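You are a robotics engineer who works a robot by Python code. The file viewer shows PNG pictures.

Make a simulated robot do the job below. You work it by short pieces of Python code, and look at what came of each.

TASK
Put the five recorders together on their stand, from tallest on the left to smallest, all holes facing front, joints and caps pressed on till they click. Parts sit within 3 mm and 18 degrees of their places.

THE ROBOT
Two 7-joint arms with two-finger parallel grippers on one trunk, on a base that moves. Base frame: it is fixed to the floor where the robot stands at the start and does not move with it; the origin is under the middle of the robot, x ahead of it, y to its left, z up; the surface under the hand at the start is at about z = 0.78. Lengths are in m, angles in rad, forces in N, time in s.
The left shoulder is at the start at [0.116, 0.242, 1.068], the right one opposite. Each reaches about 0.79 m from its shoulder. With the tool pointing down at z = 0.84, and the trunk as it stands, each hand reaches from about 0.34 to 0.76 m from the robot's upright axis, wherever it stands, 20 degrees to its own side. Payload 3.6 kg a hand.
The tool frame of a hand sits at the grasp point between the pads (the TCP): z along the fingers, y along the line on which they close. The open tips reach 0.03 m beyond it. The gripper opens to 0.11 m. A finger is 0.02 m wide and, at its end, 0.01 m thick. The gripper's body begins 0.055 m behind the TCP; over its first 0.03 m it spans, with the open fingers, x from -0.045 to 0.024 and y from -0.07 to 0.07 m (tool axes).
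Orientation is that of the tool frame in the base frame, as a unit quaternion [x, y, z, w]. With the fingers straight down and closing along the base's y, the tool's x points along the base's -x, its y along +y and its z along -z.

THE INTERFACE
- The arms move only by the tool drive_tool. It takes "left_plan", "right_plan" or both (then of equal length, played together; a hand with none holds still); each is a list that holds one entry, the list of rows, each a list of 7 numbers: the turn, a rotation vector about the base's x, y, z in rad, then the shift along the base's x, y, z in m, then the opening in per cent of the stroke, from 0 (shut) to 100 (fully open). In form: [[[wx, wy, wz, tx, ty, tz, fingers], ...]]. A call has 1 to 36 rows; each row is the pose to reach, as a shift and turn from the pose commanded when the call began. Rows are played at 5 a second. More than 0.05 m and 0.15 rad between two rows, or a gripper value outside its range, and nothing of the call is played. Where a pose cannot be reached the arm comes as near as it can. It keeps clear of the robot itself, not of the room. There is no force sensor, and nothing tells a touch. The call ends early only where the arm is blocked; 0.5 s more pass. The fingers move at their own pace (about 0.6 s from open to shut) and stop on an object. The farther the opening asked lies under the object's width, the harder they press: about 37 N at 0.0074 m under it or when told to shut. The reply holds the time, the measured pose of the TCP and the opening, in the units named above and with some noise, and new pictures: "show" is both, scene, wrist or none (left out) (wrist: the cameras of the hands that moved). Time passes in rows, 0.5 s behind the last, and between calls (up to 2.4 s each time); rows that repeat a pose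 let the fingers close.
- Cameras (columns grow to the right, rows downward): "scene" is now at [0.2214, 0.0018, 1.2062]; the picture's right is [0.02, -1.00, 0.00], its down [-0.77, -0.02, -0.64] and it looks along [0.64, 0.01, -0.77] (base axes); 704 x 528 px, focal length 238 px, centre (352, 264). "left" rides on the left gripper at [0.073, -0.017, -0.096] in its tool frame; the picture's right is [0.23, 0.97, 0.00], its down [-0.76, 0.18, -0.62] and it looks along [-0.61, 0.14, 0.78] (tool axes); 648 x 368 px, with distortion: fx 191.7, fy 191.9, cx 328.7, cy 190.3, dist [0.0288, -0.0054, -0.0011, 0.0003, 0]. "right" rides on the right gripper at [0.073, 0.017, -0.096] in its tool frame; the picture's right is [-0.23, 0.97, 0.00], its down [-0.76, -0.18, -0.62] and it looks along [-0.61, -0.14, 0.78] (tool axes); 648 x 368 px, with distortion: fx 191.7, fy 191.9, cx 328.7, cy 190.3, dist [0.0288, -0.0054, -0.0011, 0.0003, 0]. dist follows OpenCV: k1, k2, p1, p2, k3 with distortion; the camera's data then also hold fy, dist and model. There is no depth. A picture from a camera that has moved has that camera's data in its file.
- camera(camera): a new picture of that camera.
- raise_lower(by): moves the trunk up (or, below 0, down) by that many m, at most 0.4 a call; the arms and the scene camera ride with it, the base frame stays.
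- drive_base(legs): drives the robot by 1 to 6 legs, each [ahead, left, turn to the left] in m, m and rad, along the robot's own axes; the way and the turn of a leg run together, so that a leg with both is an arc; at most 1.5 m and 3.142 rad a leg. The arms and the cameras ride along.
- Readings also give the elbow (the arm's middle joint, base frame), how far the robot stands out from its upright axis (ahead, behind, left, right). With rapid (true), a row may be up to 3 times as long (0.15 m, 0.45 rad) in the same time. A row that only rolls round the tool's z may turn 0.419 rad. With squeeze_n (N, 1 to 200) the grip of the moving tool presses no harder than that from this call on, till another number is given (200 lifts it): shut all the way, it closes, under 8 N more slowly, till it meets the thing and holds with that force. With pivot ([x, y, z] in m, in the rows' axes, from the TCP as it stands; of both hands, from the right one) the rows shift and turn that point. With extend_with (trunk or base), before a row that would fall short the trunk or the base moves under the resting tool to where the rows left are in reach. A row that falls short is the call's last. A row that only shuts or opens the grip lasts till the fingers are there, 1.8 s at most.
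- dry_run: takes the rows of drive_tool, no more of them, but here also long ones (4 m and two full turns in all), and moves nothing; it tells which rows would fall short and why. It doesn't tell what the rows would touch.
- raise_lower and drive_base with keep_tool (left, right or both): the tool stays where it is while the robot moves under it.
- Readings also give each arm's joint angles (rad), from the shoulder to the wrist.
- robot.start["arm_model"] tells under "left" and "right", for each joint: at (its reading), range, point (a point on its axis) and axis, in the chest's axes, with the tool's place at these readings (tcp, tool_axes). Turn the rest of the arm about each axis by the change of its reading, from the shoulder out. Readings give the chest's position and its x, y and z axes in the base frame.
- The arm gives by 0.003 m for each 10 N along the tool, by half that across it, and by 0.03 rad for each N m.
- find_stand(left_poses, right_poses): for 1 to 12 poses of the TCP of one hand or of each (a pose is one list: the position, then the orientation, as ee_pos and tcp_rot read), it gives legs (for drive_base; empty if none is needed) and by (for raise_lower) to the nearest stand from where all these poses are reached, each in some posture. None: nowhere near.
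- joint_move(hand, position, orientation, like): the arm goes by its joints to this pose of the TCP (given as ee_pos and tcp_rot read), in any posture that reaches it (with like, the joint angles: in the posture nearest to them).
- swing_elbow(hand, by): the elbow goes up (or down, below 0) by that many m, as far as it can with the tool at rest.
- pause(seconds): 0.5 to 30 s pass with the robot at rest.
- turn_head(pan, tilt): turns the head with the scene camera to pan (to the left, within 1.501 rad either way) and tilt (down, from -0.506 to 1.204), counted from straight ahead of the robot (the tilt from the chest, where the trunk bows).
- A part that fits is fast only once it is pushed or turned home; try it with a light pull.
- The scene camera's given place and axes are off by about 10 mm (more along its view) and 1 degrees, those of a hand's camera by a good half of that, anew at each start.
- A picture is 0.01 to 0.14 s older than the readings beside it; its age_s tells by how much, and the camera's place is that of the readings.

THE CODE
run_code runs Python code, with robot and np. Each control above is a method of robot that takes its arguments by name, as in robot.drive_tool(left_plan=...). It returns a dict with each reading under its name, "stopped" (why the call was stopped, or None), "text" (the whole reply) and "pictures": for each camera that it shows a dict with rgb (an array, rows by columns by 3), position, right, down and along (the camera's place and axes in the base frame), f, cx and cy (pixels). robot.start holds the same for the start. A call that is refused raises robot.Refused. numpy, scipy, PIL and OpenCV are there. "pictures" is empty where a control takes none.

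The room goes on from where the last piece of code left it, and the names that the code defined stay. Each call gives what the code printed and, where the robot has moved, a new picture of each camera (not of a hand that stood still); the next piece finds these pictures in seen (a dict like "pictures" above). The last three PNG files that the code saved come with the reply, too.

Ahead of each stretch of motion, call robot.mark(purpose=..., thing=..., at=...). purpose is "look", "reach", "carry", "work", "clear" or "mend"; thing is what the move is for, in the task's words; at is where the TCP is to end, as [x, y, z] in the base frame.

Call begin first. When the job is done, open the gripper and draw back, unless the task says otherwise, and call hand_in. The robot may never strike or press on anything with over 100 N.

Request:
begin()

```text
The code runs in /workdir/runs/start0.
time_s: 0.0
left_ee_pos: [0.4082, 0.1711, 1.0744]
left_tcp_rot: [-0.001, 1.0, 0.0, 0.0]
left_width: 0.11
left_joint angles: [2.588, 0.764, -1.751, 2.061, 2.861, -1.998, 1.929]
left_elbow: [0.2979, 0.4375, 1.2322]
right_ee_pos: [0.4392, -0.2092, 1.0357]
right_tcp_rot: [0.001, 1.0, 0.001, 0.0]
right_width: 0.11
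right_joint angles: [2.244, 0.88, -1.508, 2.054, -1.951, 2.217, -2.702]
right_elbow: [0.3209, -0.4621, 1.1538]
trunk travel left (down, up): [-0.186, 0.577]
robot x, y, heading: [0.0018, 0.0027, 0.002]
stands out: [0.494, 0.27, 0.503, 0.527]
chest position: [0.0967, -0.0003, 1.074]
chest axes: [[0.9633, 0.0, -0.2685], [0.0, 1.0, 0.0], [0.2685, 0.0, 0.9633]]
head pan, tilt: [0.021, 0.878]
at 0 s; pictures: scene, right, left
```

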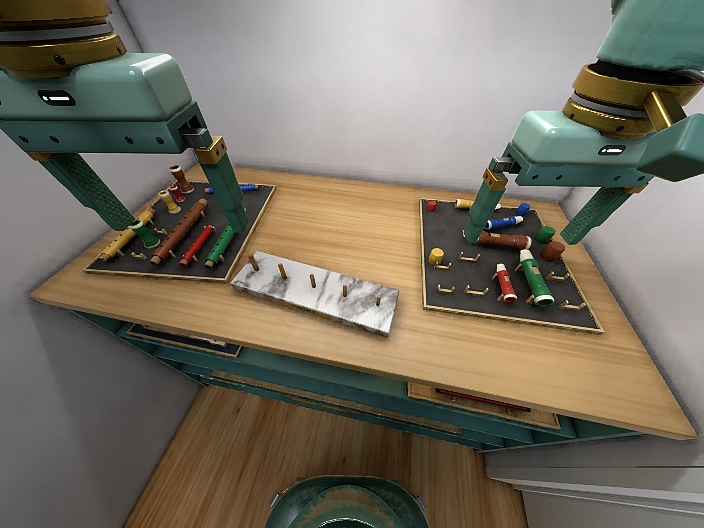

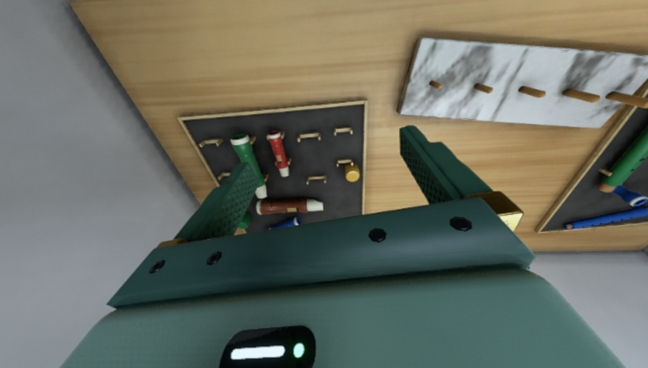

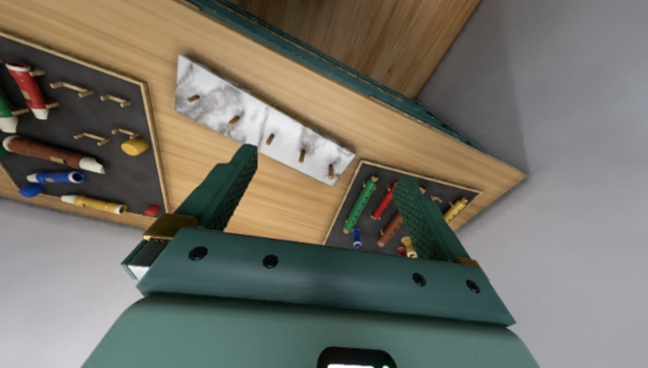

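```python
import numpy as np, cv2, json
from PIL import Image
s=robot.start
print(s.keys())
for k,v in s.items():
    if k not in('pictures','text'): print(k, v)
for k,p in s['pictures'].items():
    print(k,{a:b for a,b in p.items() if a!='rgb'})
def crop(img,box,sc,name):
    x0,y0,x1,y1=box
    c=cv2.resize(img[y0:y1,x0:x1],None,fx=sc,fy=sc,interpolation=cv2.INTER_CUBIC)
    Image.fromarray(c).save(name)
im=s['pictures']['scene']['rgb']
crop(im,(70,150,290,290),6,'a.png')
crop(im,(400,180,620,345),6,'b.png')
crop(im,(220,235,410,345),6,'c.png')
```

```text
dict_keys(['stopped', 'text', 'time_s', 'left_ee_pos', 'left_tcp_rot', 'left_width', 'left_joint angles', 'left_elbow', 'right_ee_pos', 'right_tcp_rot', 'right_width', 'right_joint angles', 'right_elbow', 'trunk travel left (down, up)', 'robot x, y, heading', 'stands out', 'chest position', 'chest axes', 'head pan, tilt', 'pictures', 'arm_model'])
stopped None
time_s 0.0
left_ee_pos [0.4082, 0.1711, 1.0744]
left_tcp_rot [-0.001, 1.0, 0.0, 0.0]
left_width 0.11
left_joint angles [2.588, 0.764, -1.751, 2.061, 2.861, -1.998, 1.929]
left_elbow [0.2979, 0.4375, 1.2322]
right_ee_pos [0.4392, -0.2092, 1.0357]
right_tcp_rot [0.001, 1.0, 0.001, 0.0]
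right_width 0.11
right_joint angles [2.244, 0.88, -1.508, 2.054, -1.951, 2.217, -2.702]
right_elbow [0.3209, -0.4621, 1.1538]
trunk travel left (down, up) [-0.186, 0.577]
robot x, y, heading [0.0018, 0.0027, 0.002]
stands out [0.494, 0.27, 0.503, 0.527]
chest position [0.0967, -0.0003, 1.074]
chest axes [[0.9633, 0.0, -0.2685], [0.0, 1.0, 0.0], [0.2685, 0.0, 0.9633]]
head pan, tilt [0.021, 0.878]
arm_model {'left': {'at': [2.5878, 0.7648, -1.75109, 2.06054, 2.8599, -1.99753, 1.92789], 'range': [[-1.15192, 2.96706], [-0.40143, 2.56563], [-2.56563, 2.56563], [0.03491, 2.51327], [-2.86234, 2.86234], [-2.86234, 2.86234], [-3.00197, 3.00197]], 'point': [[0.0193, 0.1737, 0.0001], [0.0193, 0.2417, 0.0001], [0.0548, 0.3065, 0.0576], [0.1524, 0.4371, 0.2058], [0.1943, 0.3574, 0.2411], [0.2476, 0.1709, 0.2685], [0.2624, 0.1709, 0.2155]], 'axis': [[0.0, -1.0, 0.0], [-0.8509, 0.0, 0.5253], [-0.3791, -0.6924, -0.614], [0.7719, 0.1294, -0.6225], [-0.2721, 0.9521, -0.1395], [-0.9164, 0.3019, 0.2627], [-0.2695, 0.0008, 0.963]], 'slides': [False, False, False, False, False, False, False], 'tcp': [0.2987, 0.1708, 0.0855], 'tool_axes': [[-0.963, -0.0014, -0.2695], [-0.0012, 1.0, -0.0012], [0.2695, -0.0008, -0.963]]}, 'right': {'at': [2.24362, 0.87877, -1.50796, 2.05478, -1.9511, 2.21639, -2.70229], 'range': [[-1.15192, 2.96706], [-0.40143, 2.56563], [-2.56563, 2.56563], [0.03491, 2.51327], [-2.86234, 2.86234], [-2.86234, 2.86234], [-3.00197, 3.00197]], 'point': [[0.0193, -0.1737, 0.0001], [0.0193, -0.2417, 0.0001], [0.066, -0.3138, 0.0374], [0.1913, -0.4634, 0.1397], [0.2362, -0.3896, 0.1832], [0.2881, -0.2091, 0.2385], [0.3028, -0.2091, 0.1855]], 'axis': [[0.0, -1.0, 0.0], [0.6237, 0.0, -0.7816], [0.4987, -0.77, 0.398], [-0.6603, -0.04, 0.75], [0.265, 0.9219, 0.2825], [-0.2203, 0.7838, -0.5807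], [0.2686, 0.0, -0.9633]], 'slides': [False, False, False, False, False, False, False], 'tcp': [0.3391, -0.2091, 0.0555], 'tool_axes': [[-0.9633, 0.0002, -0.2686], [0.0002, 1.0, 0.0001], [0.2686, 0.0, -0.9633]]}}
scene {'position': array([0.2214, 0.0018, 1.2062]), 'right': array([ 0.0208, -0.9998,  0.    ]), 'down': array([-0.7695, -0.016 , -0.6385]), 'along': array([ 0.6383,  0.0133, -0.7696]), 'f': 238.0, 'cx': 352.0, 'cy': 264.0, 'age_s': 0.052}
right {'position': array([ 0.3664, -0.1927,  1.1304]), 'right': array([ 2.277e-01,  9.737e-01, -5.000e-04]), 'down': array([ 0.7611, -0.1777,  0.6239]), 'along': array([ 0.6073, -0.1424, -0.7816]), 'f': 191.7, 'cx': 328.7, 'cy': 190.3, 'fy': 191.9, 'dist': array([ 0.0288, -0.0054, -0.0011,  0.0003,  0.    ]), 'model': 'radial', 'age_s': 0.033}
left {'position': array([0.3356, 0.1524, 1.1693]), 'right': array([-0.2287,  0.9735, -0.0011]), 'down': array([0.7602, 0.1794, 0.6244]), 'along': array([ 0.6081,  0.142 , -0.7811]), 'f': 191.7, 'cx': 328.7, 'cy': 190.3, 'fy': 191.9, 'dist': array([ 0.0288, -0.0054, -0.0011,  0.0003,  0.    ]), 'model': 'radial', 'age_s': 0.042}
at 0 s; pictures: a.png, b.png, c.png
```

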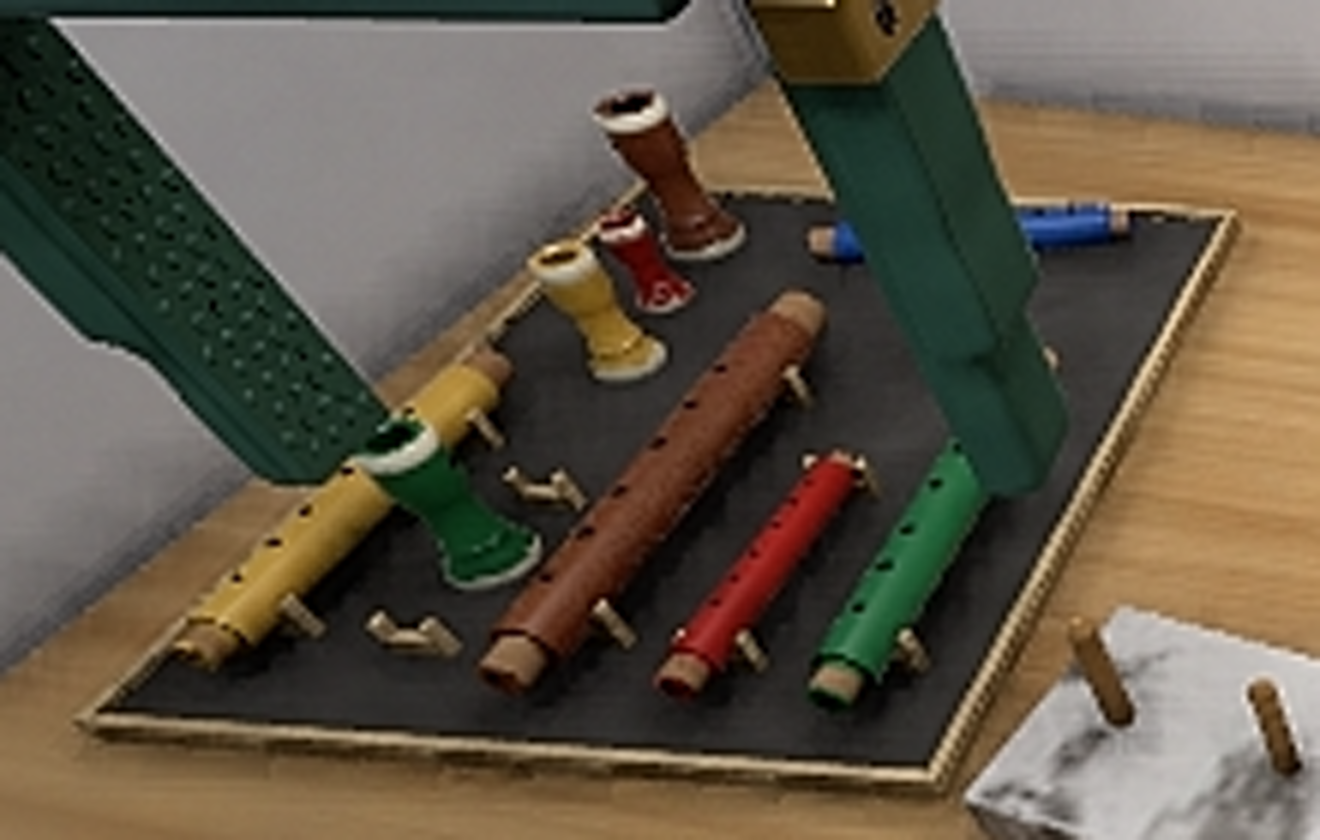

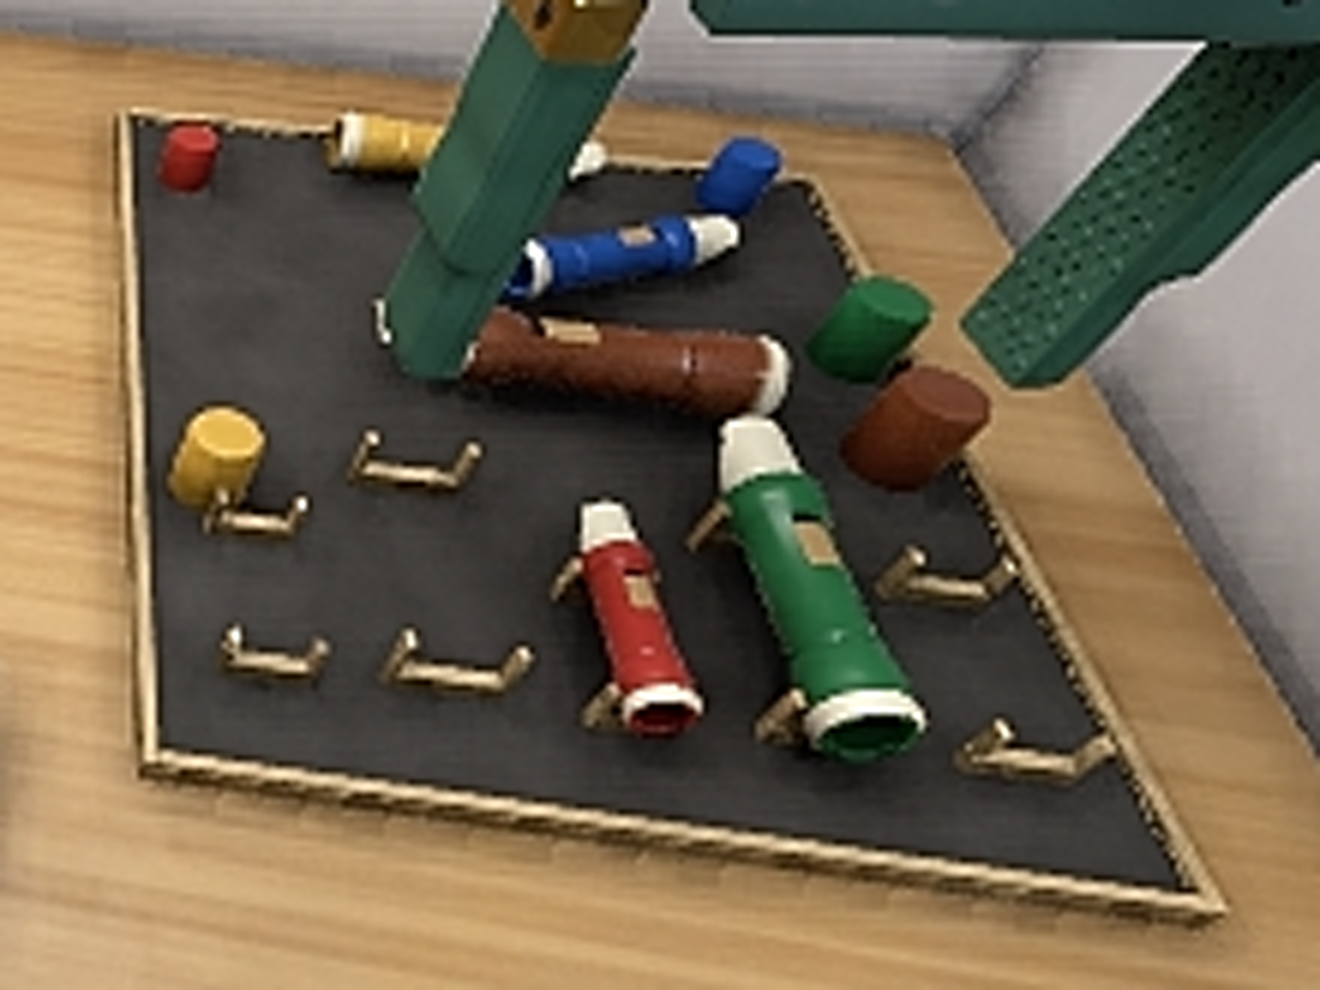

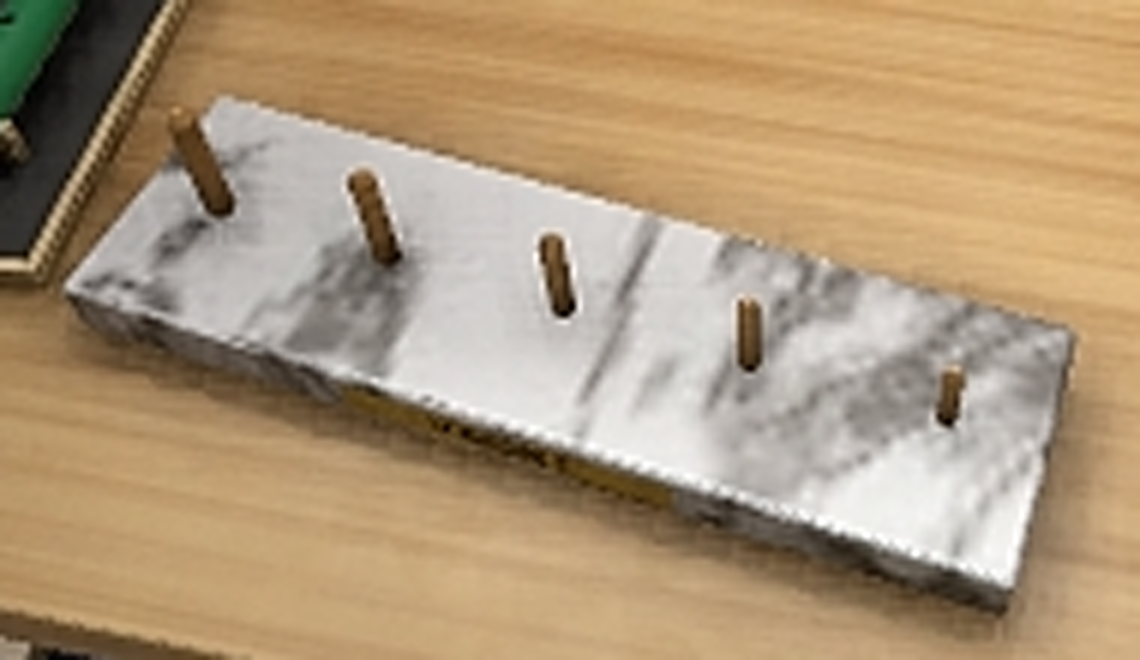

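```python
iml=s['pictures']['left']['rgb']; imr=s['pictures']['right']['rgb']
crop(iml,(310,140,500,270),7,'a.png')
crop(imr,(170,90,380,240),6,'b.png')
crop(iml,(0,30,190,230),6,'c.png')
print(s['text'])
```

```text
time_s: 0.0
left_ee_pos: [0.4082, 0.1711, 1.0744]
left_tcp_rot: [-0.001, 1.0, 0.0, 0.0]
left_width: 0.11
left_joint angles: [2.588, 0.764, -1.751, 2.061, 2.861, -1.998, 1.929]
left_elbow: [0.2979, 0.4375, 1.2322]
right_ee_pos: [0.4392, -0.2092, 1.0357]
right_tcp_rot: [0.001, 1.0, 0.001, 0.0]
right_width: 0.11
right_joint angles: [2.244, 0.88, -1.508, 2.054, -1.951, 2.217, -2.702]
right_elbow: [0.3209, -0.4621, 1.1538]
trunk travel left (down, up): [-0.186, 0.577]
robot x, y, heading: [0.0018, 0.0027, 0.002]
stands out: [0.494, 0.27, 0.503, 0.527]
chest position: [0.0967, -0.0003, 1.074]
chest axes: [[0.9633, 0.0, -0.2685], [0.0, 1.0, 0.0], [0.2685, 0.0, 0.9633]]
head pan, tilt: [0.021, 0.878]
at 0 s; pictures: a.png, b.png, c.png
```

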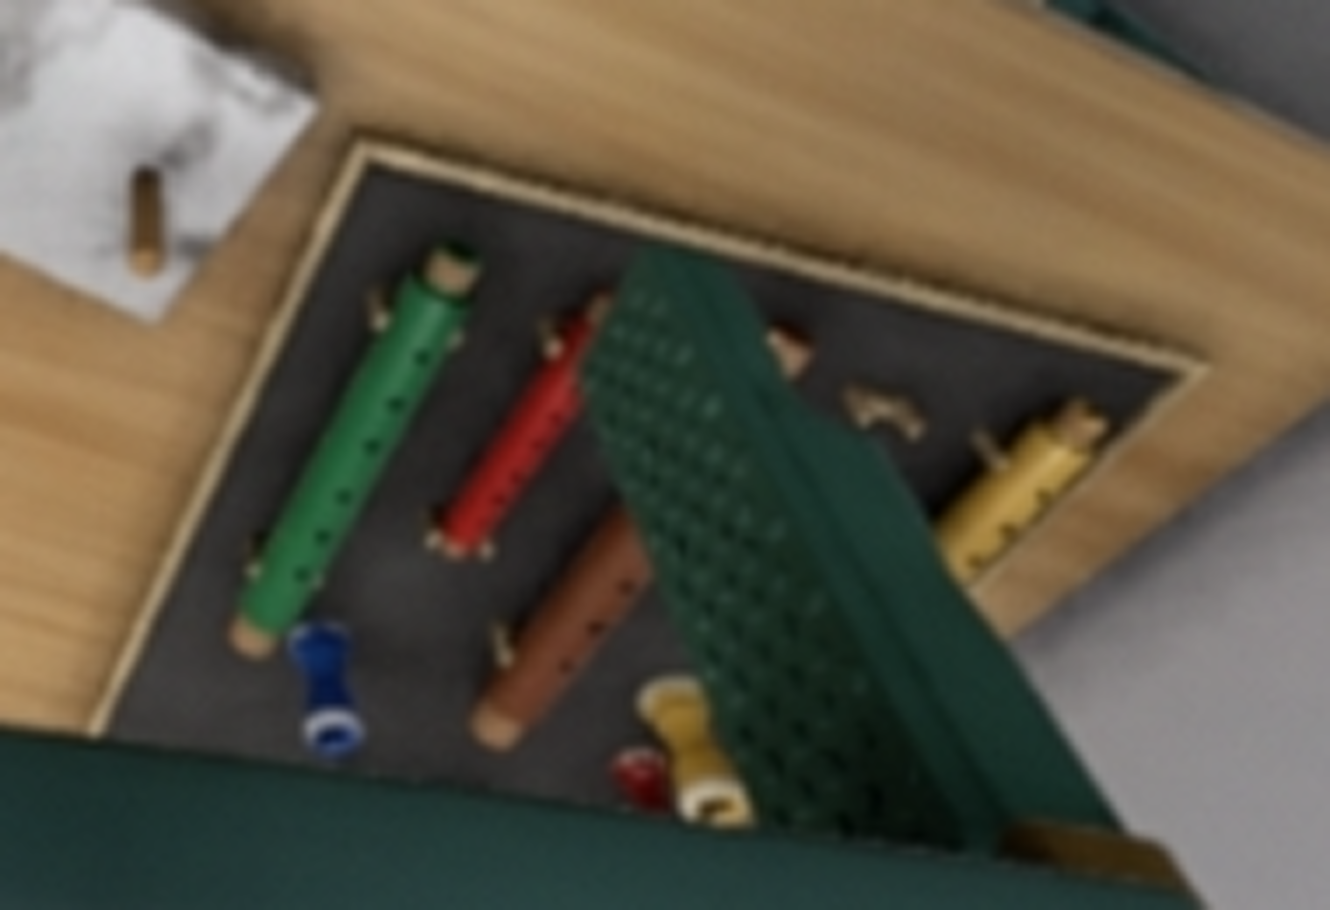

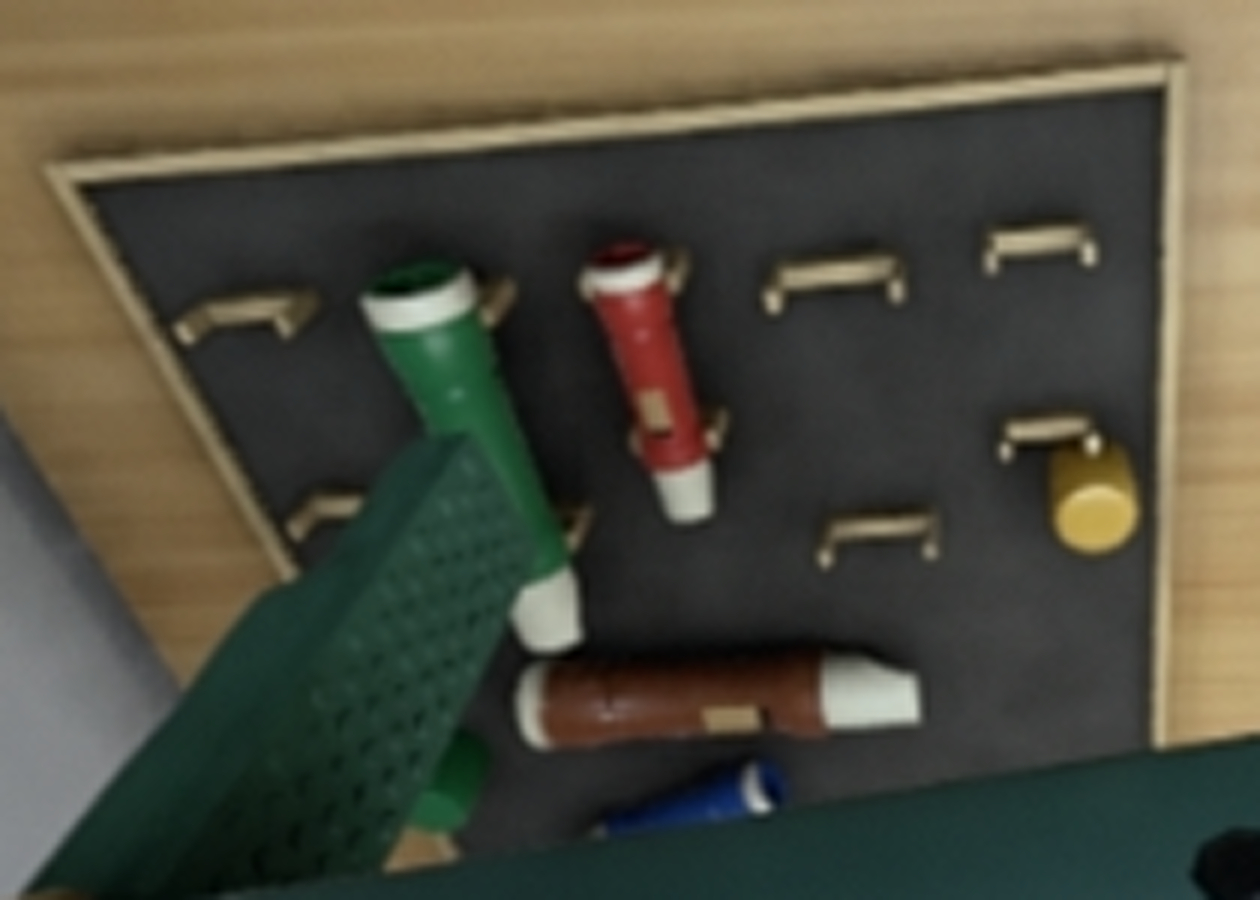

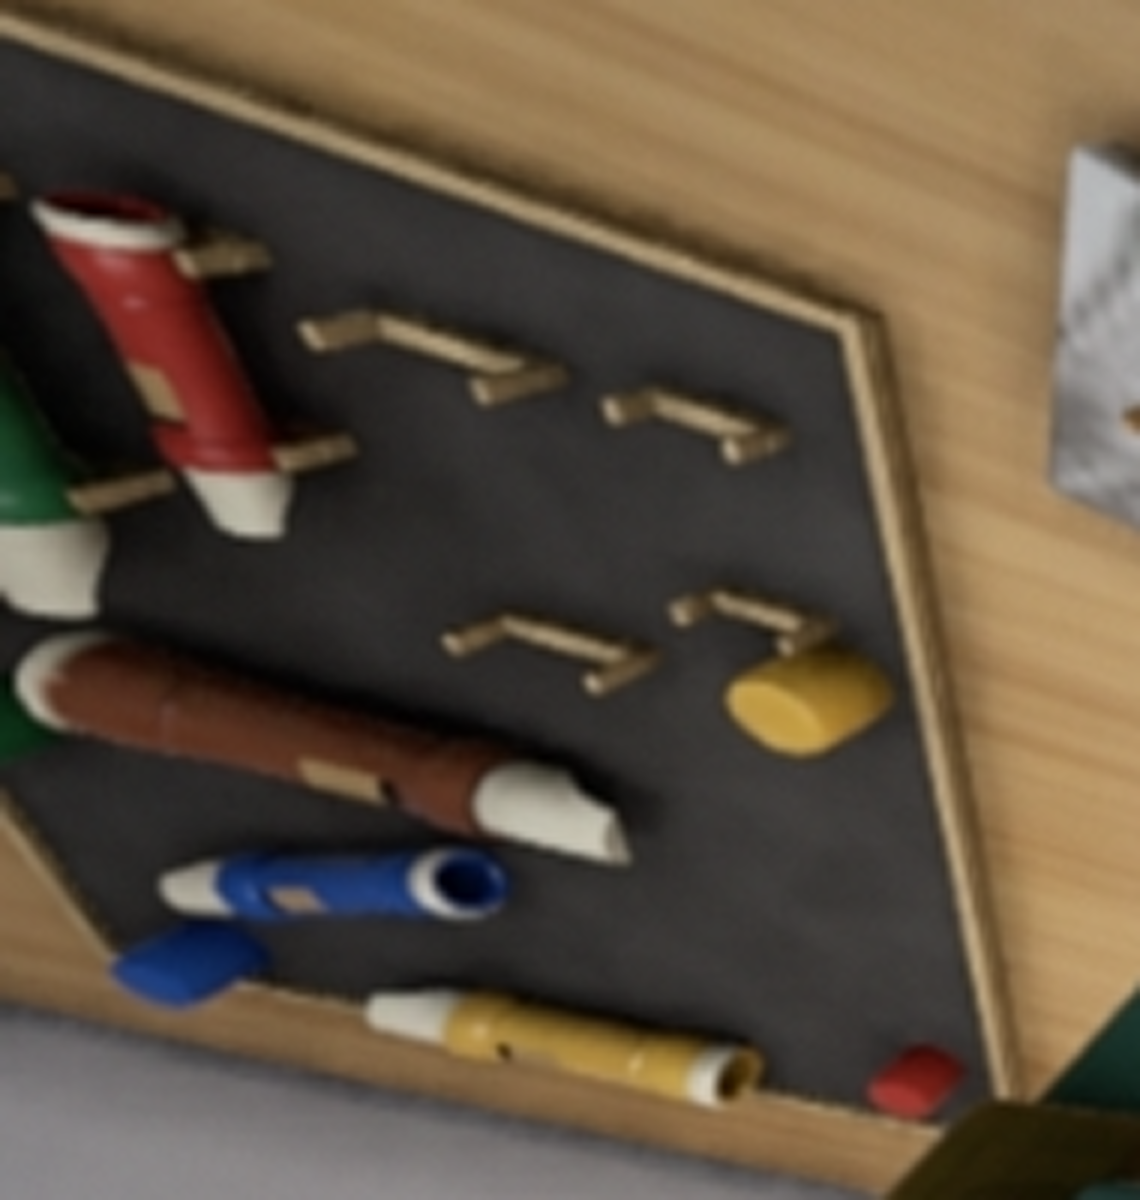

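```python
import os, pickle, time
print(os.getcwd(), os.cpu_count())
from scipy.spatial.transform import Rotation as Rot
from scipy.optimize import least_squares
from PIL import ImageDraw
np.set_printoptions(precision=4,suppress=True,linewidth=160)
PICS=[]
CAL={k:np.zeros(6) for k in('scene','left','right')}
def store(r,tag=''):
    ids=[]
    for k,p in r['pictures'].items():
        d=dict(p); d['cam']=k; d['tag']=tag; d['rd']={a:b for a,b in r.items() if a not in('pictures','text','arm_model')}
        PICS.append(d); ids.append(len(PICS)-1)
    return ids
print(store(s,'start'),[p['cam'] for p in PICS])
def nompose(p):
    R=np.array([p['right'],p['down'],p['along']]).T
    U,_,Vt=np.linalg.svd(R); return U@Vt,np.array(p['position'],float)
def pose(p,cal=None):
    if cal is None and 'fix' in p: return p['fix']
    R,t=nompose(p); c=CAL[p['cam']] if cal is None else cal
    return R@Rot.from_rotvec(c[:3]).as_matrix(), t+R@c[3:]
def projc(p,Xc):
    x=Xc[...,0]/Xc[...,2]; y=Xc[...,1]/Xc[...,2]
    if 'dist' in p:
        k1,k2,p1,p2,k3=p['dist']; r2=x*x+y*y; r2c=np.minimum(r2,5.0); f=1+k1*r2c+k2*r2c*r2c
        x,y=x*f+2*p1*x*y+p2*(r2+2*x*x), y*f+p1*(r2+2*y*y)+2*p2*x*y
    return np.stack([p['f']*x+p['cx']+PP,p.get('fy',p['f'])*y+p['cy']+PP],-1)
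PP=-0.5
def proj(p,X,ps=None):
    R,t=pose(p) if ps is None else ps
    return projc(p,(np.asarray(X,float)-t)@R)
def rayc(p,uv):
    uv=np.asarray(uv,float); xd=(uv[...,0]-p['cx']-PP)/p['f']; yd=(uv[...,1]-p['cy']-PP)/p.get('fy',p['f']); x,y=xd.copy(),yd.copy()
    if 'dist' in p:
        k1,k2,p1,p2,k3=p['dist']
        for _ in range(15):
            r2=x*x+y*y; f=1+k1*r2+k2*r2*r2
            x,y=(xd-2*p1*x*y-p2*(r2+2*x*x))/f,(yd-p1*(r2+2*y*y)-2*p2*x*y)/f
    return np.stack([x,y,np.ones_like(x)],-1)
def ray(p,uv,ps=None):
    R,t=pose(p) if ps is None else ps
    d=rayc(p,uv)@R.T; return t,d/np.linalg.norm(d,axis=-1,keepdims=True)
def onz(p,uv,z,ps=None):
    t,d=ray(p,uv,ps); return t+d*((z-t[2])/d[...,2])[...,None]
def ortho(p,z,xr,yr,res=0.001):
    xs=np.arange(xr[1],xr[0],-res); ys=np.arange(yr[1],yr[0],-res)
    X,Y=np.meshgrid(xs,ys,indexing='ij'); P=np.stack([X,Y,np.full_like(X,z)],-1)
    R,t=pose(p); Pc=(P-t)@R; uv=projc(p,Pc).astype(np.float32); uv[Pc[...,2]<0.02]=-10
    return cv2.remap(p['rgb'],uv[...,0],uv[...,1],cv2.INTER_CUBIC)
def gridded(o,xr,yr,res,step=0.1):
    o=o.copy()
    for x in np.arange(np.ceil(xr[0]/step)*step,xr[1],step):
        r=int(round((xr[1]-x)/res)); cv2.line(o,(0,r),(o.shape[1],r),(0,255,255),1); cv2.putText(o,'%.2f'%x,(2,r-2),0,0.45,(255,0,255),1)
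    for y in np.arange(np.ceil(yr[0]/step)*step,yr[1],step):
        c=int(round((yr[1]-y)/res)); cv2.line(o,(c,0),(c,o.shape[0]),(0,255,255),1); cv2.putText(o,'%.2f'%y,(c+2,12),0,0.45,(255,0,255),1)
    return o
for i,n in zip(range(3),'abc'):
    Image.fromarray(gridded(ortho(PICS[i],0.78,(0.25,0.95),(-0.65,0.75)),(0.25,0.95),(-0.65,0.75),0.001)).save(n+'.png')
```

```text
/workdir/runs/start0 2
[0, 1, 2] ['scene', 'right', 'left']
at 0 s; pictures: a.png, b.png, c.png
```

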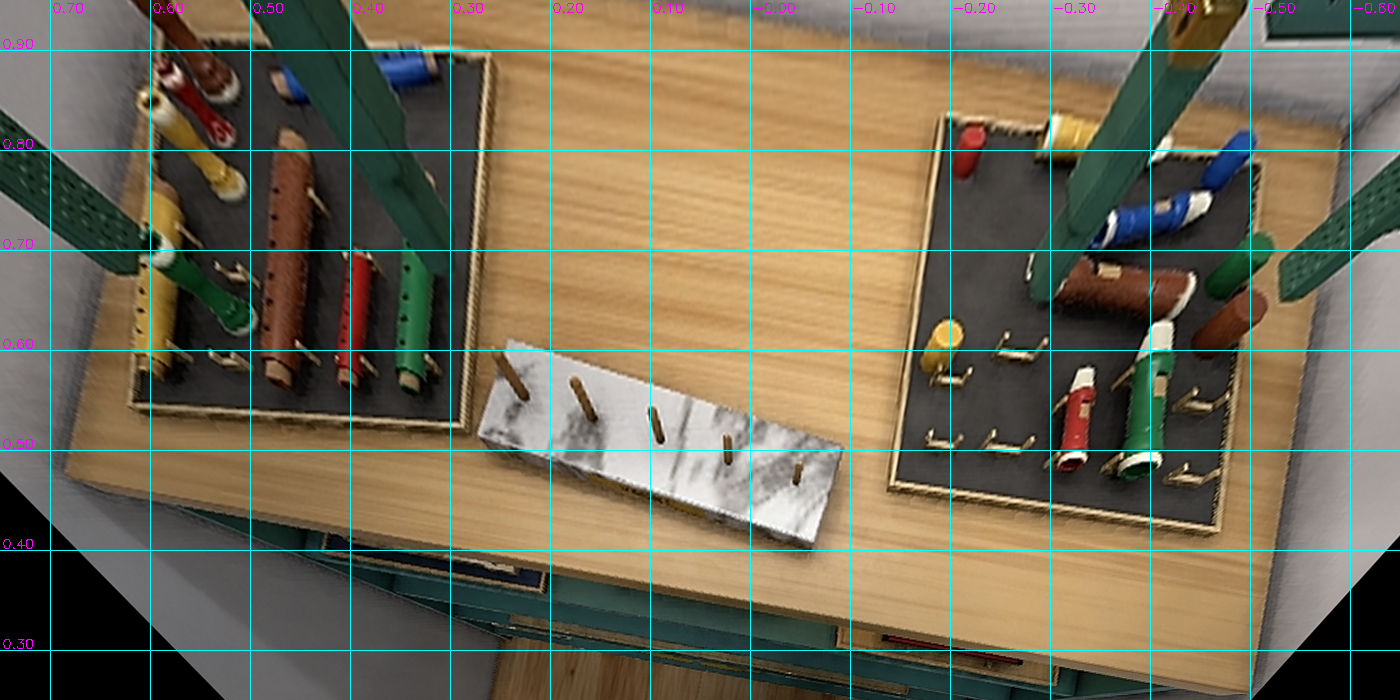

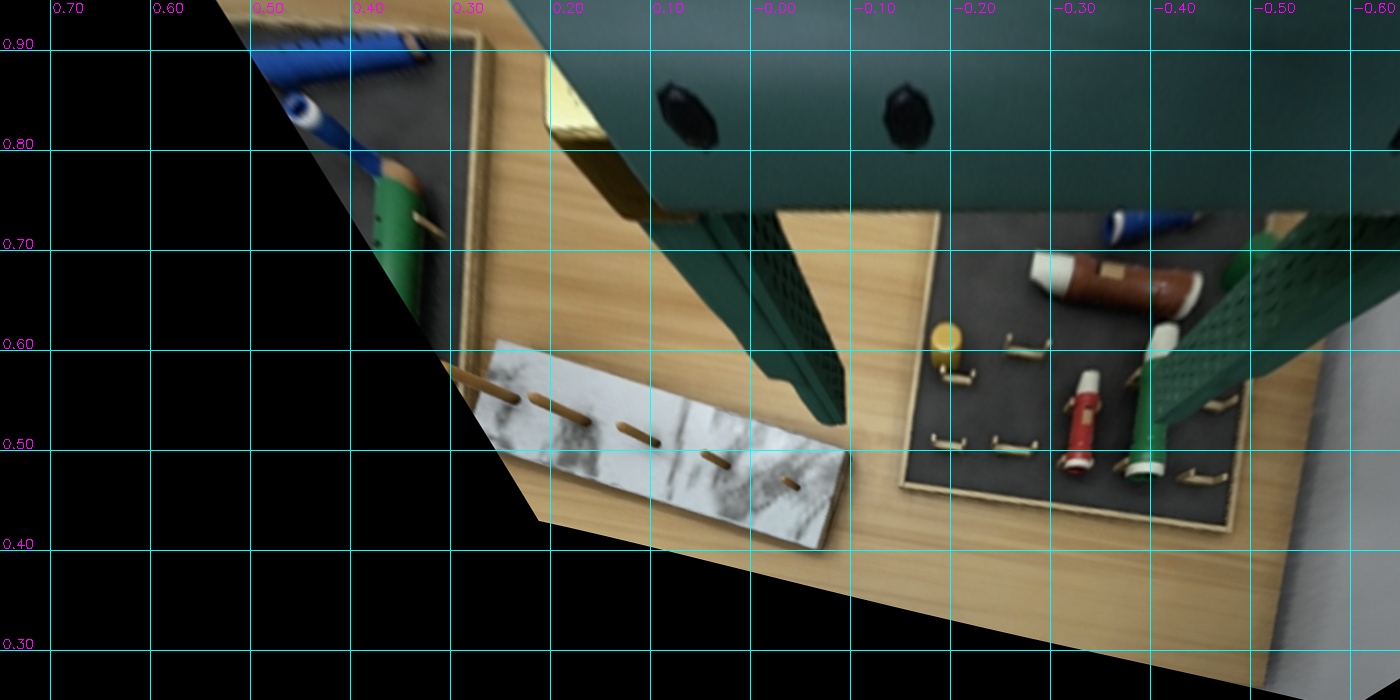

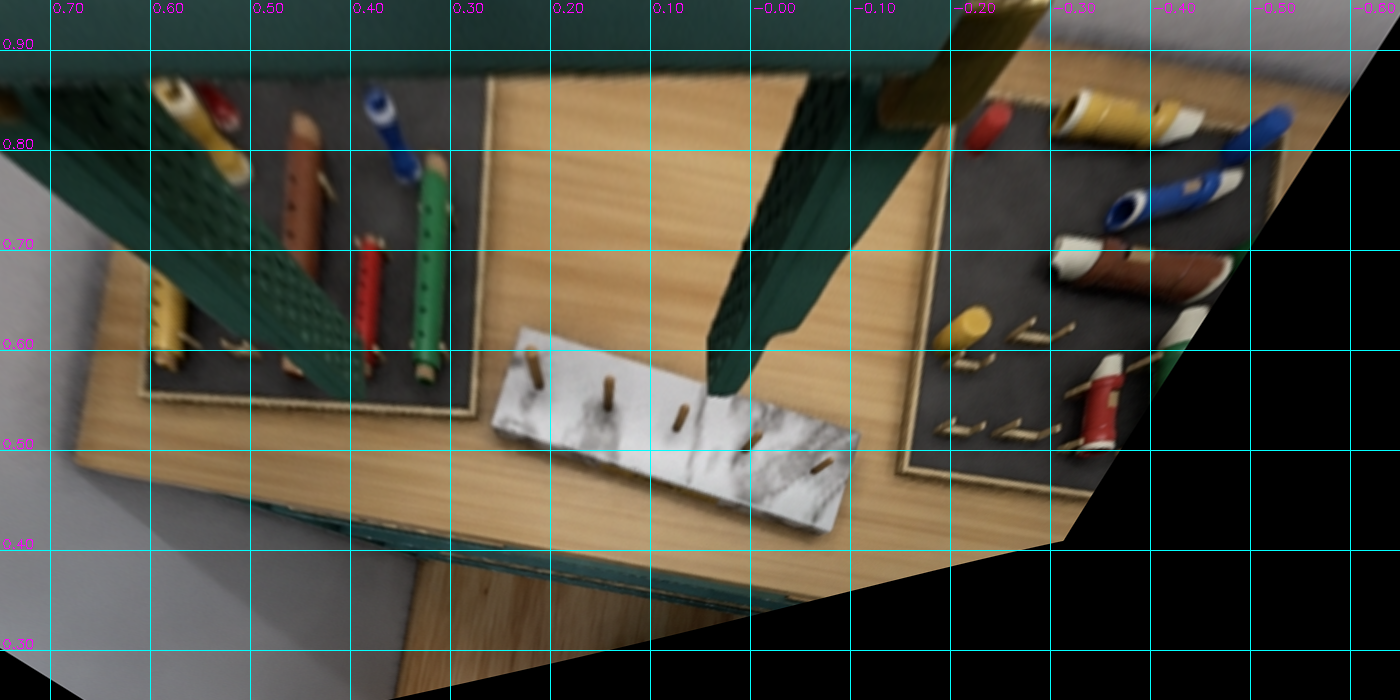

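```python
p=PICS[0]
for uv in [(205,385),(125,527),(475,450),(485,478),(520,488),(527,527),(485,452)]:
    print(uv,onz(p,uv,0.0))
for uv in [(30,295),(697,438),(557,203),(205,163)]:
    print(uv,onz(p,uv,0.78))
crop(im,(400,340,704,528),4,'a.png')
crop(im,(0,260,304,528),4,'b.png')
Image.fromarray(cv2.resize(im,None,fx=2,fy=2,interpolation=cv2.INTER_CUBIC)).save('c.png')
```

```text
(205, 385) [0.4776 0.685  0.    ]
(125, 527) [0.0307 0.7755 0.    ]
(475, 450) [ 0.2652 -0.4902  0.    ]
(485, 478) [ 0.1824 -0.5021  0.    ]
(520, 488) [ 0.1574 -0.6221  0.    ]
(527, 527) [ 0.0595 -0.6041  0.    ]
(485, 452) [ 0.2598 -0.528   0.    ]
(30, 295) [0.4751 0.6813 0.78  ]
(697, 438) [ 0.2573 -0.4974  0.78  ]
(557, 203) [ 0.8192 -0.5918  0.78  ]
(205, 163) [1.0315 0.5434 0.78  ]
at 0 s; pictures: a.png, b.png, c.png
```

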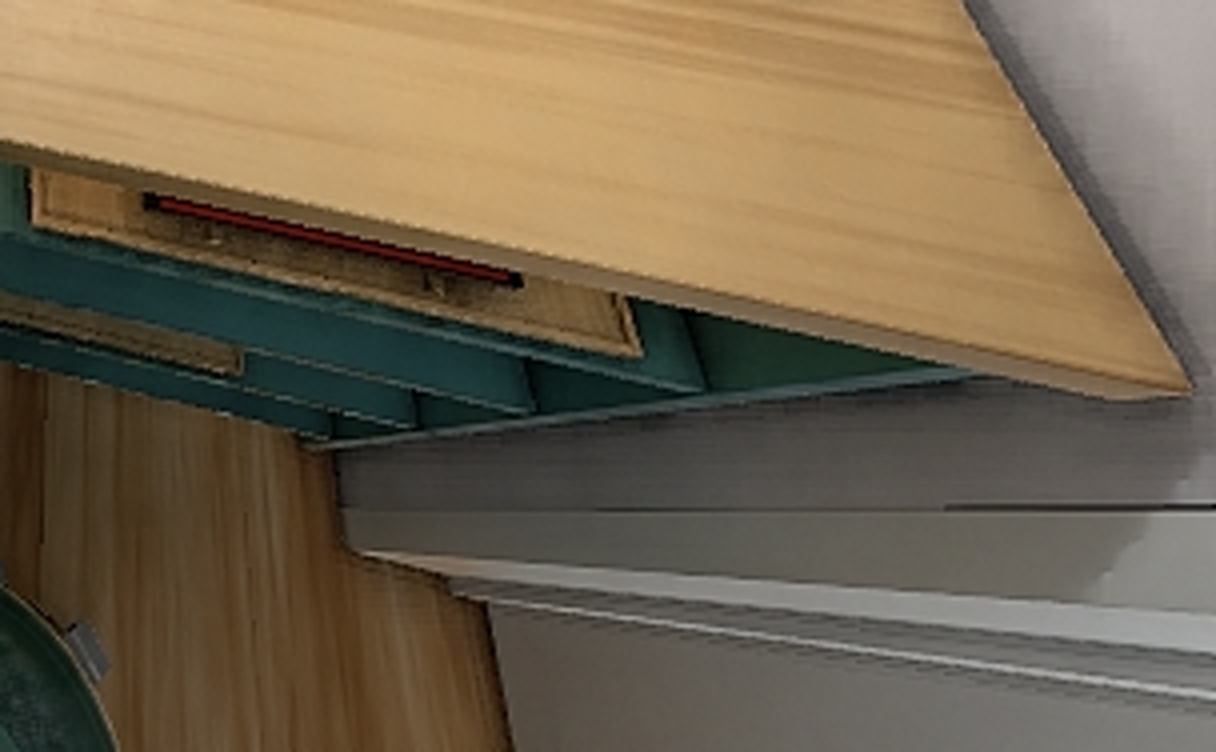

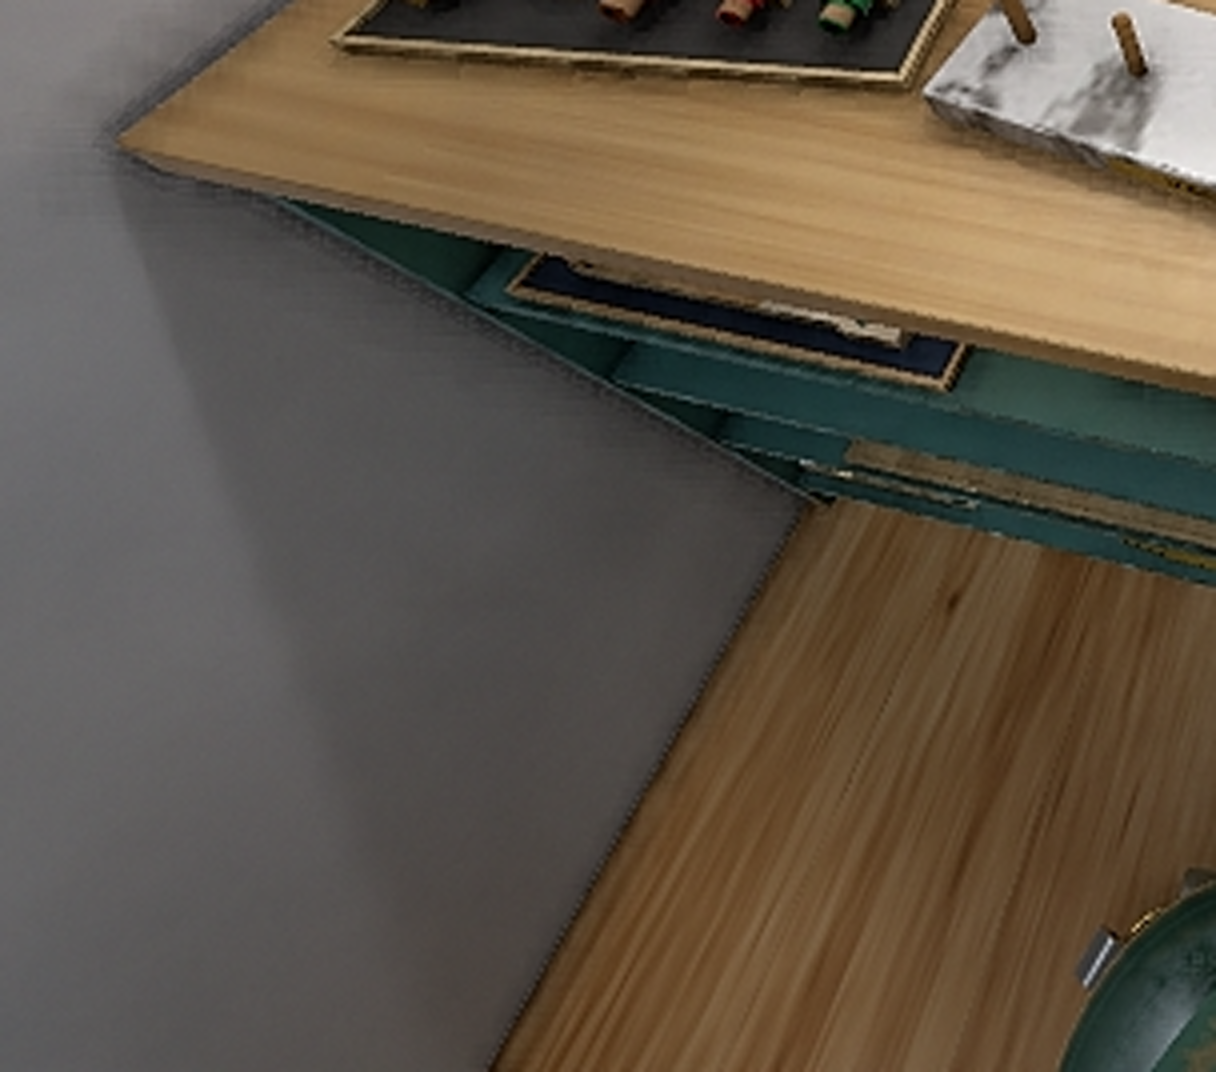

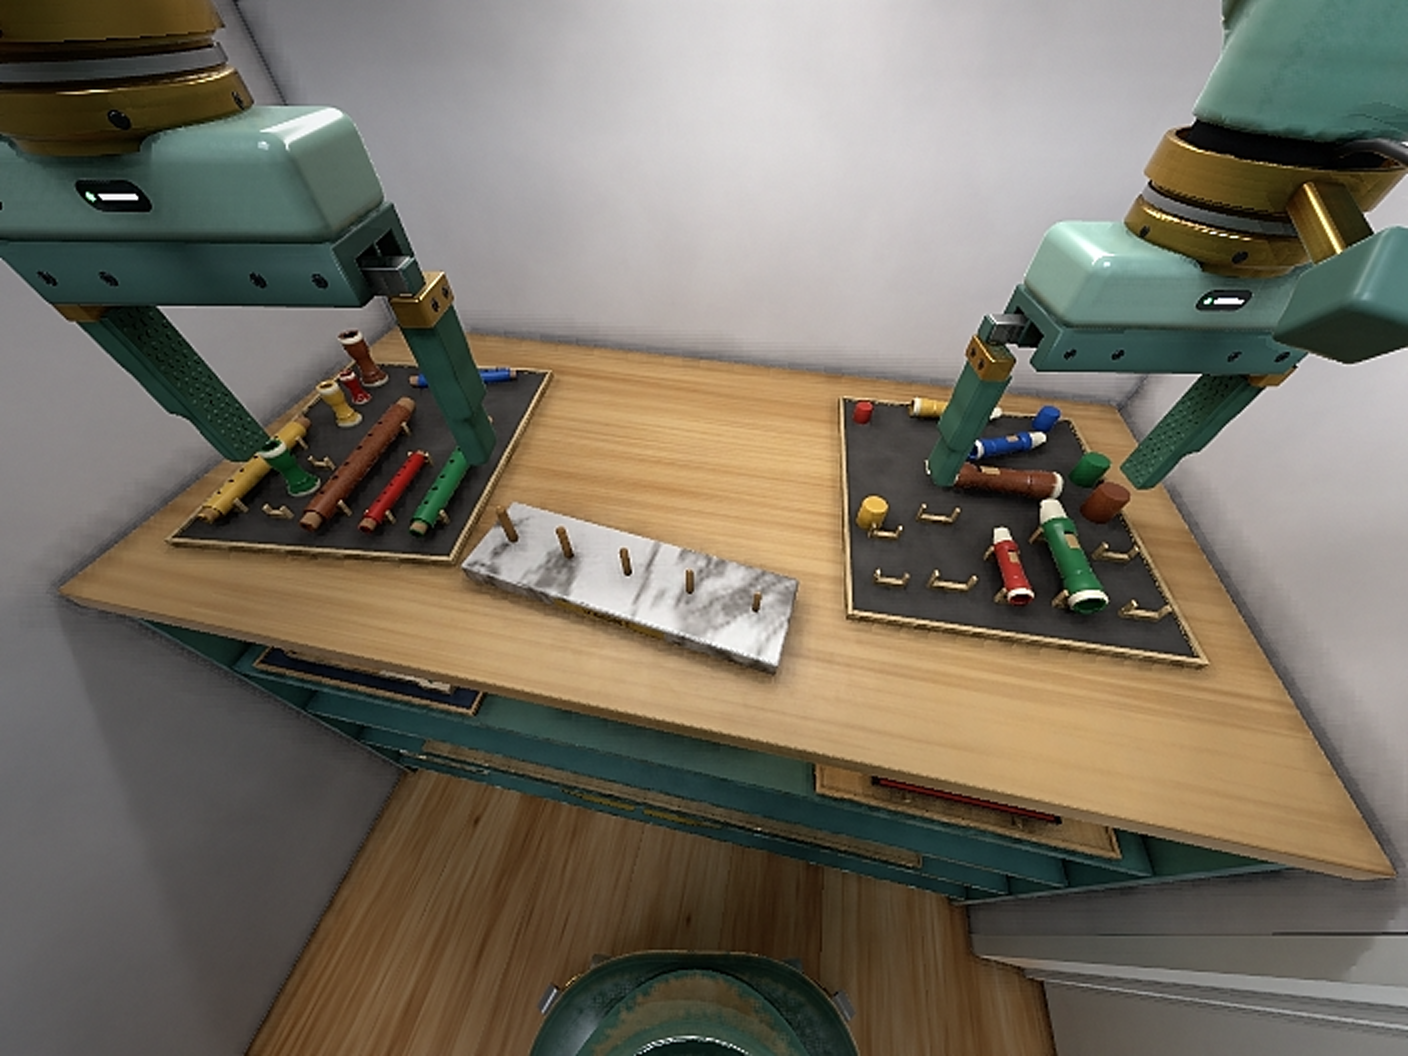

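```python
rs=[robot.camera(camera='left') for _ in range(4)]
for r in rs:
    print(r['text']); p=r['pictures']['left']; print({a:b for a,b in p.items() if a in('position','right','down','along')})
print(rs[0].keys())
A=np.array([r['pictures']['left']['rgb'] for r in rs]).astype(float)
print(A.std(0).mean())
print([m for m in dir(robot) if not m.startswith('_')])
```

```text
taken
{'position': array([0.3356, 0.1524, 1.1693]), 'right': array([-0.2287,  0.9735, -0.0011]), 'down': array([0.7602, 0.1794, 0.6244]), 'along': array([ 0.6081,  0.142 , -0.7811])}
taken
{'position': array([0.3356, 0.1524, 1.1693]), 'right': array([-0.2287,  0.9735, -0.0011]), 'down': array([0.7602, 0.1794, 0.6244]), 'along': array([ 0.6081,  0.142 , -0.7811])}
taken
{'position': array([0.3356, 0.1524, 1.1693]), 'right': array([-0.2287,  0.9735, -0.0011]), 'down': array([0.7602, 0.1794, 0.6244]), 'along': array([ 0.6081,  0.142 , -0.7811])}
taken
{'position': array([0.3356, 0.1524, 1.1693]), 'right': array([-0.2287,  0.9735, -0.0011]), 'down': array([0.7602, 0.1794, 0.6244]), 'along': array([ 0.6081,  0.142 , -0.7811])}
dict_keys(['stopped', 'text', 'taken', 'pictures'])
2.8848200116782547
['Refused', 'start']
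at 0 s; pictures: none, as the robot has not moved
```

```python
AM=s['arm_model']
def rodr(a,q):
    K=np.array([[0,-a[2],a[1]],[a[2],0,-a[0]],[-a[1],a[0],0]]); return np.eye(3)+np.sin(q)*K+(1-np.cos(q))*K@K
KM={}
for h in('left','right'):
    m=AM[h]; ax=np.array(m['axis']); ax/=np.linalg.norm(ax,axis=1,keepdims=True)
    U,_,Vt=np.linalg.svd(np.array(m['tool_axes']).T)
    KM[h]=dict(at=np.array(m['at']),rng=np.array(m['range']),pt=np.array(m['point']),ax=ax,tcp=np.array(m['tcp']),R=U@Vt)
def fkc(h,q):
    m=KM[h]; R=np.eye(3); t=np.zeros(3); pts=[];axs=[]
    for i in range(7):
        pts.append(R@m['pt'][i]+t); axs.append(R@m['ax'][i])
        Ri=rodr(m['ax'][i],q[i]-m['at'][i]); t=t+R@(m['pt'][i]-Ri@m['pt'][i]); R=R@Ri
    return R@m['tcp']+t,R@m['R'],np.array(pts),np.array(axs)
def chest(rd):
    U,_,Vt=np.linalg.svd(np.array(rd['chest axes']).T); return U@Vt,np.array(rd['chest position'])
def fk(h,q,ch):
    p,R,pts,axs=fkc(h,q); return ch[0]@p+ch[1],ch[0]@R,pts@ch[0].T+ch[1]
for h in('left','right'):
    p,R,pts=fk(h,s[h+'_joint angles'],chest(s)); print(p,s[h+'_ee_pos'],Rot.from_matrix(R).as_quat()); print(pts)
def tri(obs):
    A=np.zeros((3,3));b=np.zeros(3)
    for i,uv in obs:
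        t,d=ray(PICS[i],uv); M=np.eye(3)-np.outer(d,d); A+=M;b+=M@t
    X=np.linalg.solve(A,b); return X,[np.round(proj(PICS[i],X)-uv,2) for i,uv in obs]
def cp(box0,sc,x,y): return (box0[0]+(x+0.5)/sc-0.5,box0[1]+(y+0.5)/sc-0.5)
# scene rough points
S=PICS[0]
for n,(x,y),z in [('foot brown',(703,238),0.785),('foot red',(665,296),0.785),('foot yellow',(627,358),0.785),('foot green',(492,560),0.785),
  ('body brown a',(507,678),0.805),('body brown b',(805,305),0.805),('body red a',(678,688),0.8),('body red b',(843,458),0.8),('body green a',(831,695),0.8),('body yel a',(195,652),0.8),('body yel b',(495,362),0.8),('body blue a',(810,242),0.795),('body blue b',(1130,220),0.795)]:
    print(n,onz(S,cp((70,150),6,x,y),z))
for n,(x,y),z in [('cap red',(185,175),0.785),('cap yel',(207,478),0.785),('cap blue',(725,195),0.785),('cap green',(850,348),0.785),('cap brown',(895,450),0.785),('head red a',(662,715),0.805),('head red b',(603,505),0.805),('head green a',(868,735),0.81),('head green b',(750,425),0.81),('head brown a',(785,378),0.8),('head brown b',(380,325),0.8),('head blue a',(515,275),0.795),('head blue b',(738,230),0.795),('head yel a',(335,145),0.8),('head yel b',(605,158),0.8)]:
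    print(n,onz(S,cp((400,180),6,x,y),z))
for n,(x,y),z in [('p1',(221,208),0.8),('p2',(387,256),0.8),('p3',(564,308),0.8),('p4',(749,363),0.8),('p5',(948,420),0.8)]:
    print(n,onz(S,cp((220,235),6,x,y),z))
```

```text
[0.4071 0.1703 1.0761] [0.4082, 0.1711, 1.0744] [-0.0006  1.     -0.      0.0002]
[[0.1153 0.1734 1.0689]
 [0.1153 0.2414 1.0689]
 [0.165  0.3061 1.1148]
 [0.2988 0.4366 1.2315]
 [0.3486 0.3568 1.2542]
 [0.4071 0.1703 1.2661]
 [0.4071 0.1703 1.2111]]
[ 0.4384 -0.2098  1.0366] [0.4392, -0.2092, 1.0357] [ 0.0013  1.      0.0003 -0.0001]
[[ 0.1153 -0.174   1.0689]
 [ 0.1153 -0.242   1.0689]
 [ 0.1702 -0.3142  1.0923]
 [ 0.3182 -0.464   1.1572]
 [ 0.3733 -0.3903  1.1871]
 [ 0.4384 -0.2099  1.2266]
 [ 0.4383 -0.2099  1.1716]]
foot brown [0.8593 0.5263 0.785 ]
foot red [0.8091 0.5218 0.785 ]
foot yellow [0.7601 0.5162 0.785 ]
foot green [0.6267 0.5056 0.785 ]
body brown a [0.5478 0.4425 0.805 ]
body brown b [0.7756 0.4283 0.805 ]
body red a [0.5484 0.3823 0.8   ]
body red b [0.6754 0.3722 0.8   ]
body green a [0.5462 0.3246 0.8   ]
body yel a [0.562  0.5724 0.8   ]
body yel b [0.7368 0.5564 0.8   ]
body blue a [0.8418 0.4584 0.795 ]
body blue b [0.8648 0.3027 0.795 ]
cap red [ 0.7775 -0.2109  0.785 ]
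cap yel [ 0.5876 -0.1834  0.785 ]
cap blue [ 0.7677 -0.4602  0.785 ]
cap green [ 0.6658 -0.4687  0.785 ]
cap brown [ 0.608  -0.4584  0.785 ]
head red a [ 0.4713 -0.3021  0.805 ]
head red b [ 0.5602 -0.3164  0.805 ]
head green a [ 0.4621 -0.3608  0.81  ]
head green b [ 0.5967 -0.3827  0.81  ]
head brown a [ 0.6322 -0.4177  0.8   ]
head brown b [ 0.6596 -0.2648  0.8   ]
head blue a [ 0.6977 -0.335   0.795 ]
head blue b [ 0.73   -0.4443  0.795 ]
head yel a [ 0.7817 -0.2777  0.8   ]
head yel b [ 0.7744 -0.3999  0.8   ]
p1 [0.5378 0.2151 0.8   ]
p2 [0.5175 0.1507 0.8   ]
p3 [0.4968 0.0855 0.8   ]
p4 [0.476  0.0213 0.8   ]
p5 [ 0.4558 -0.0439  0.8   ]
at 0 s; pictures: none, as the robot has not moved
```

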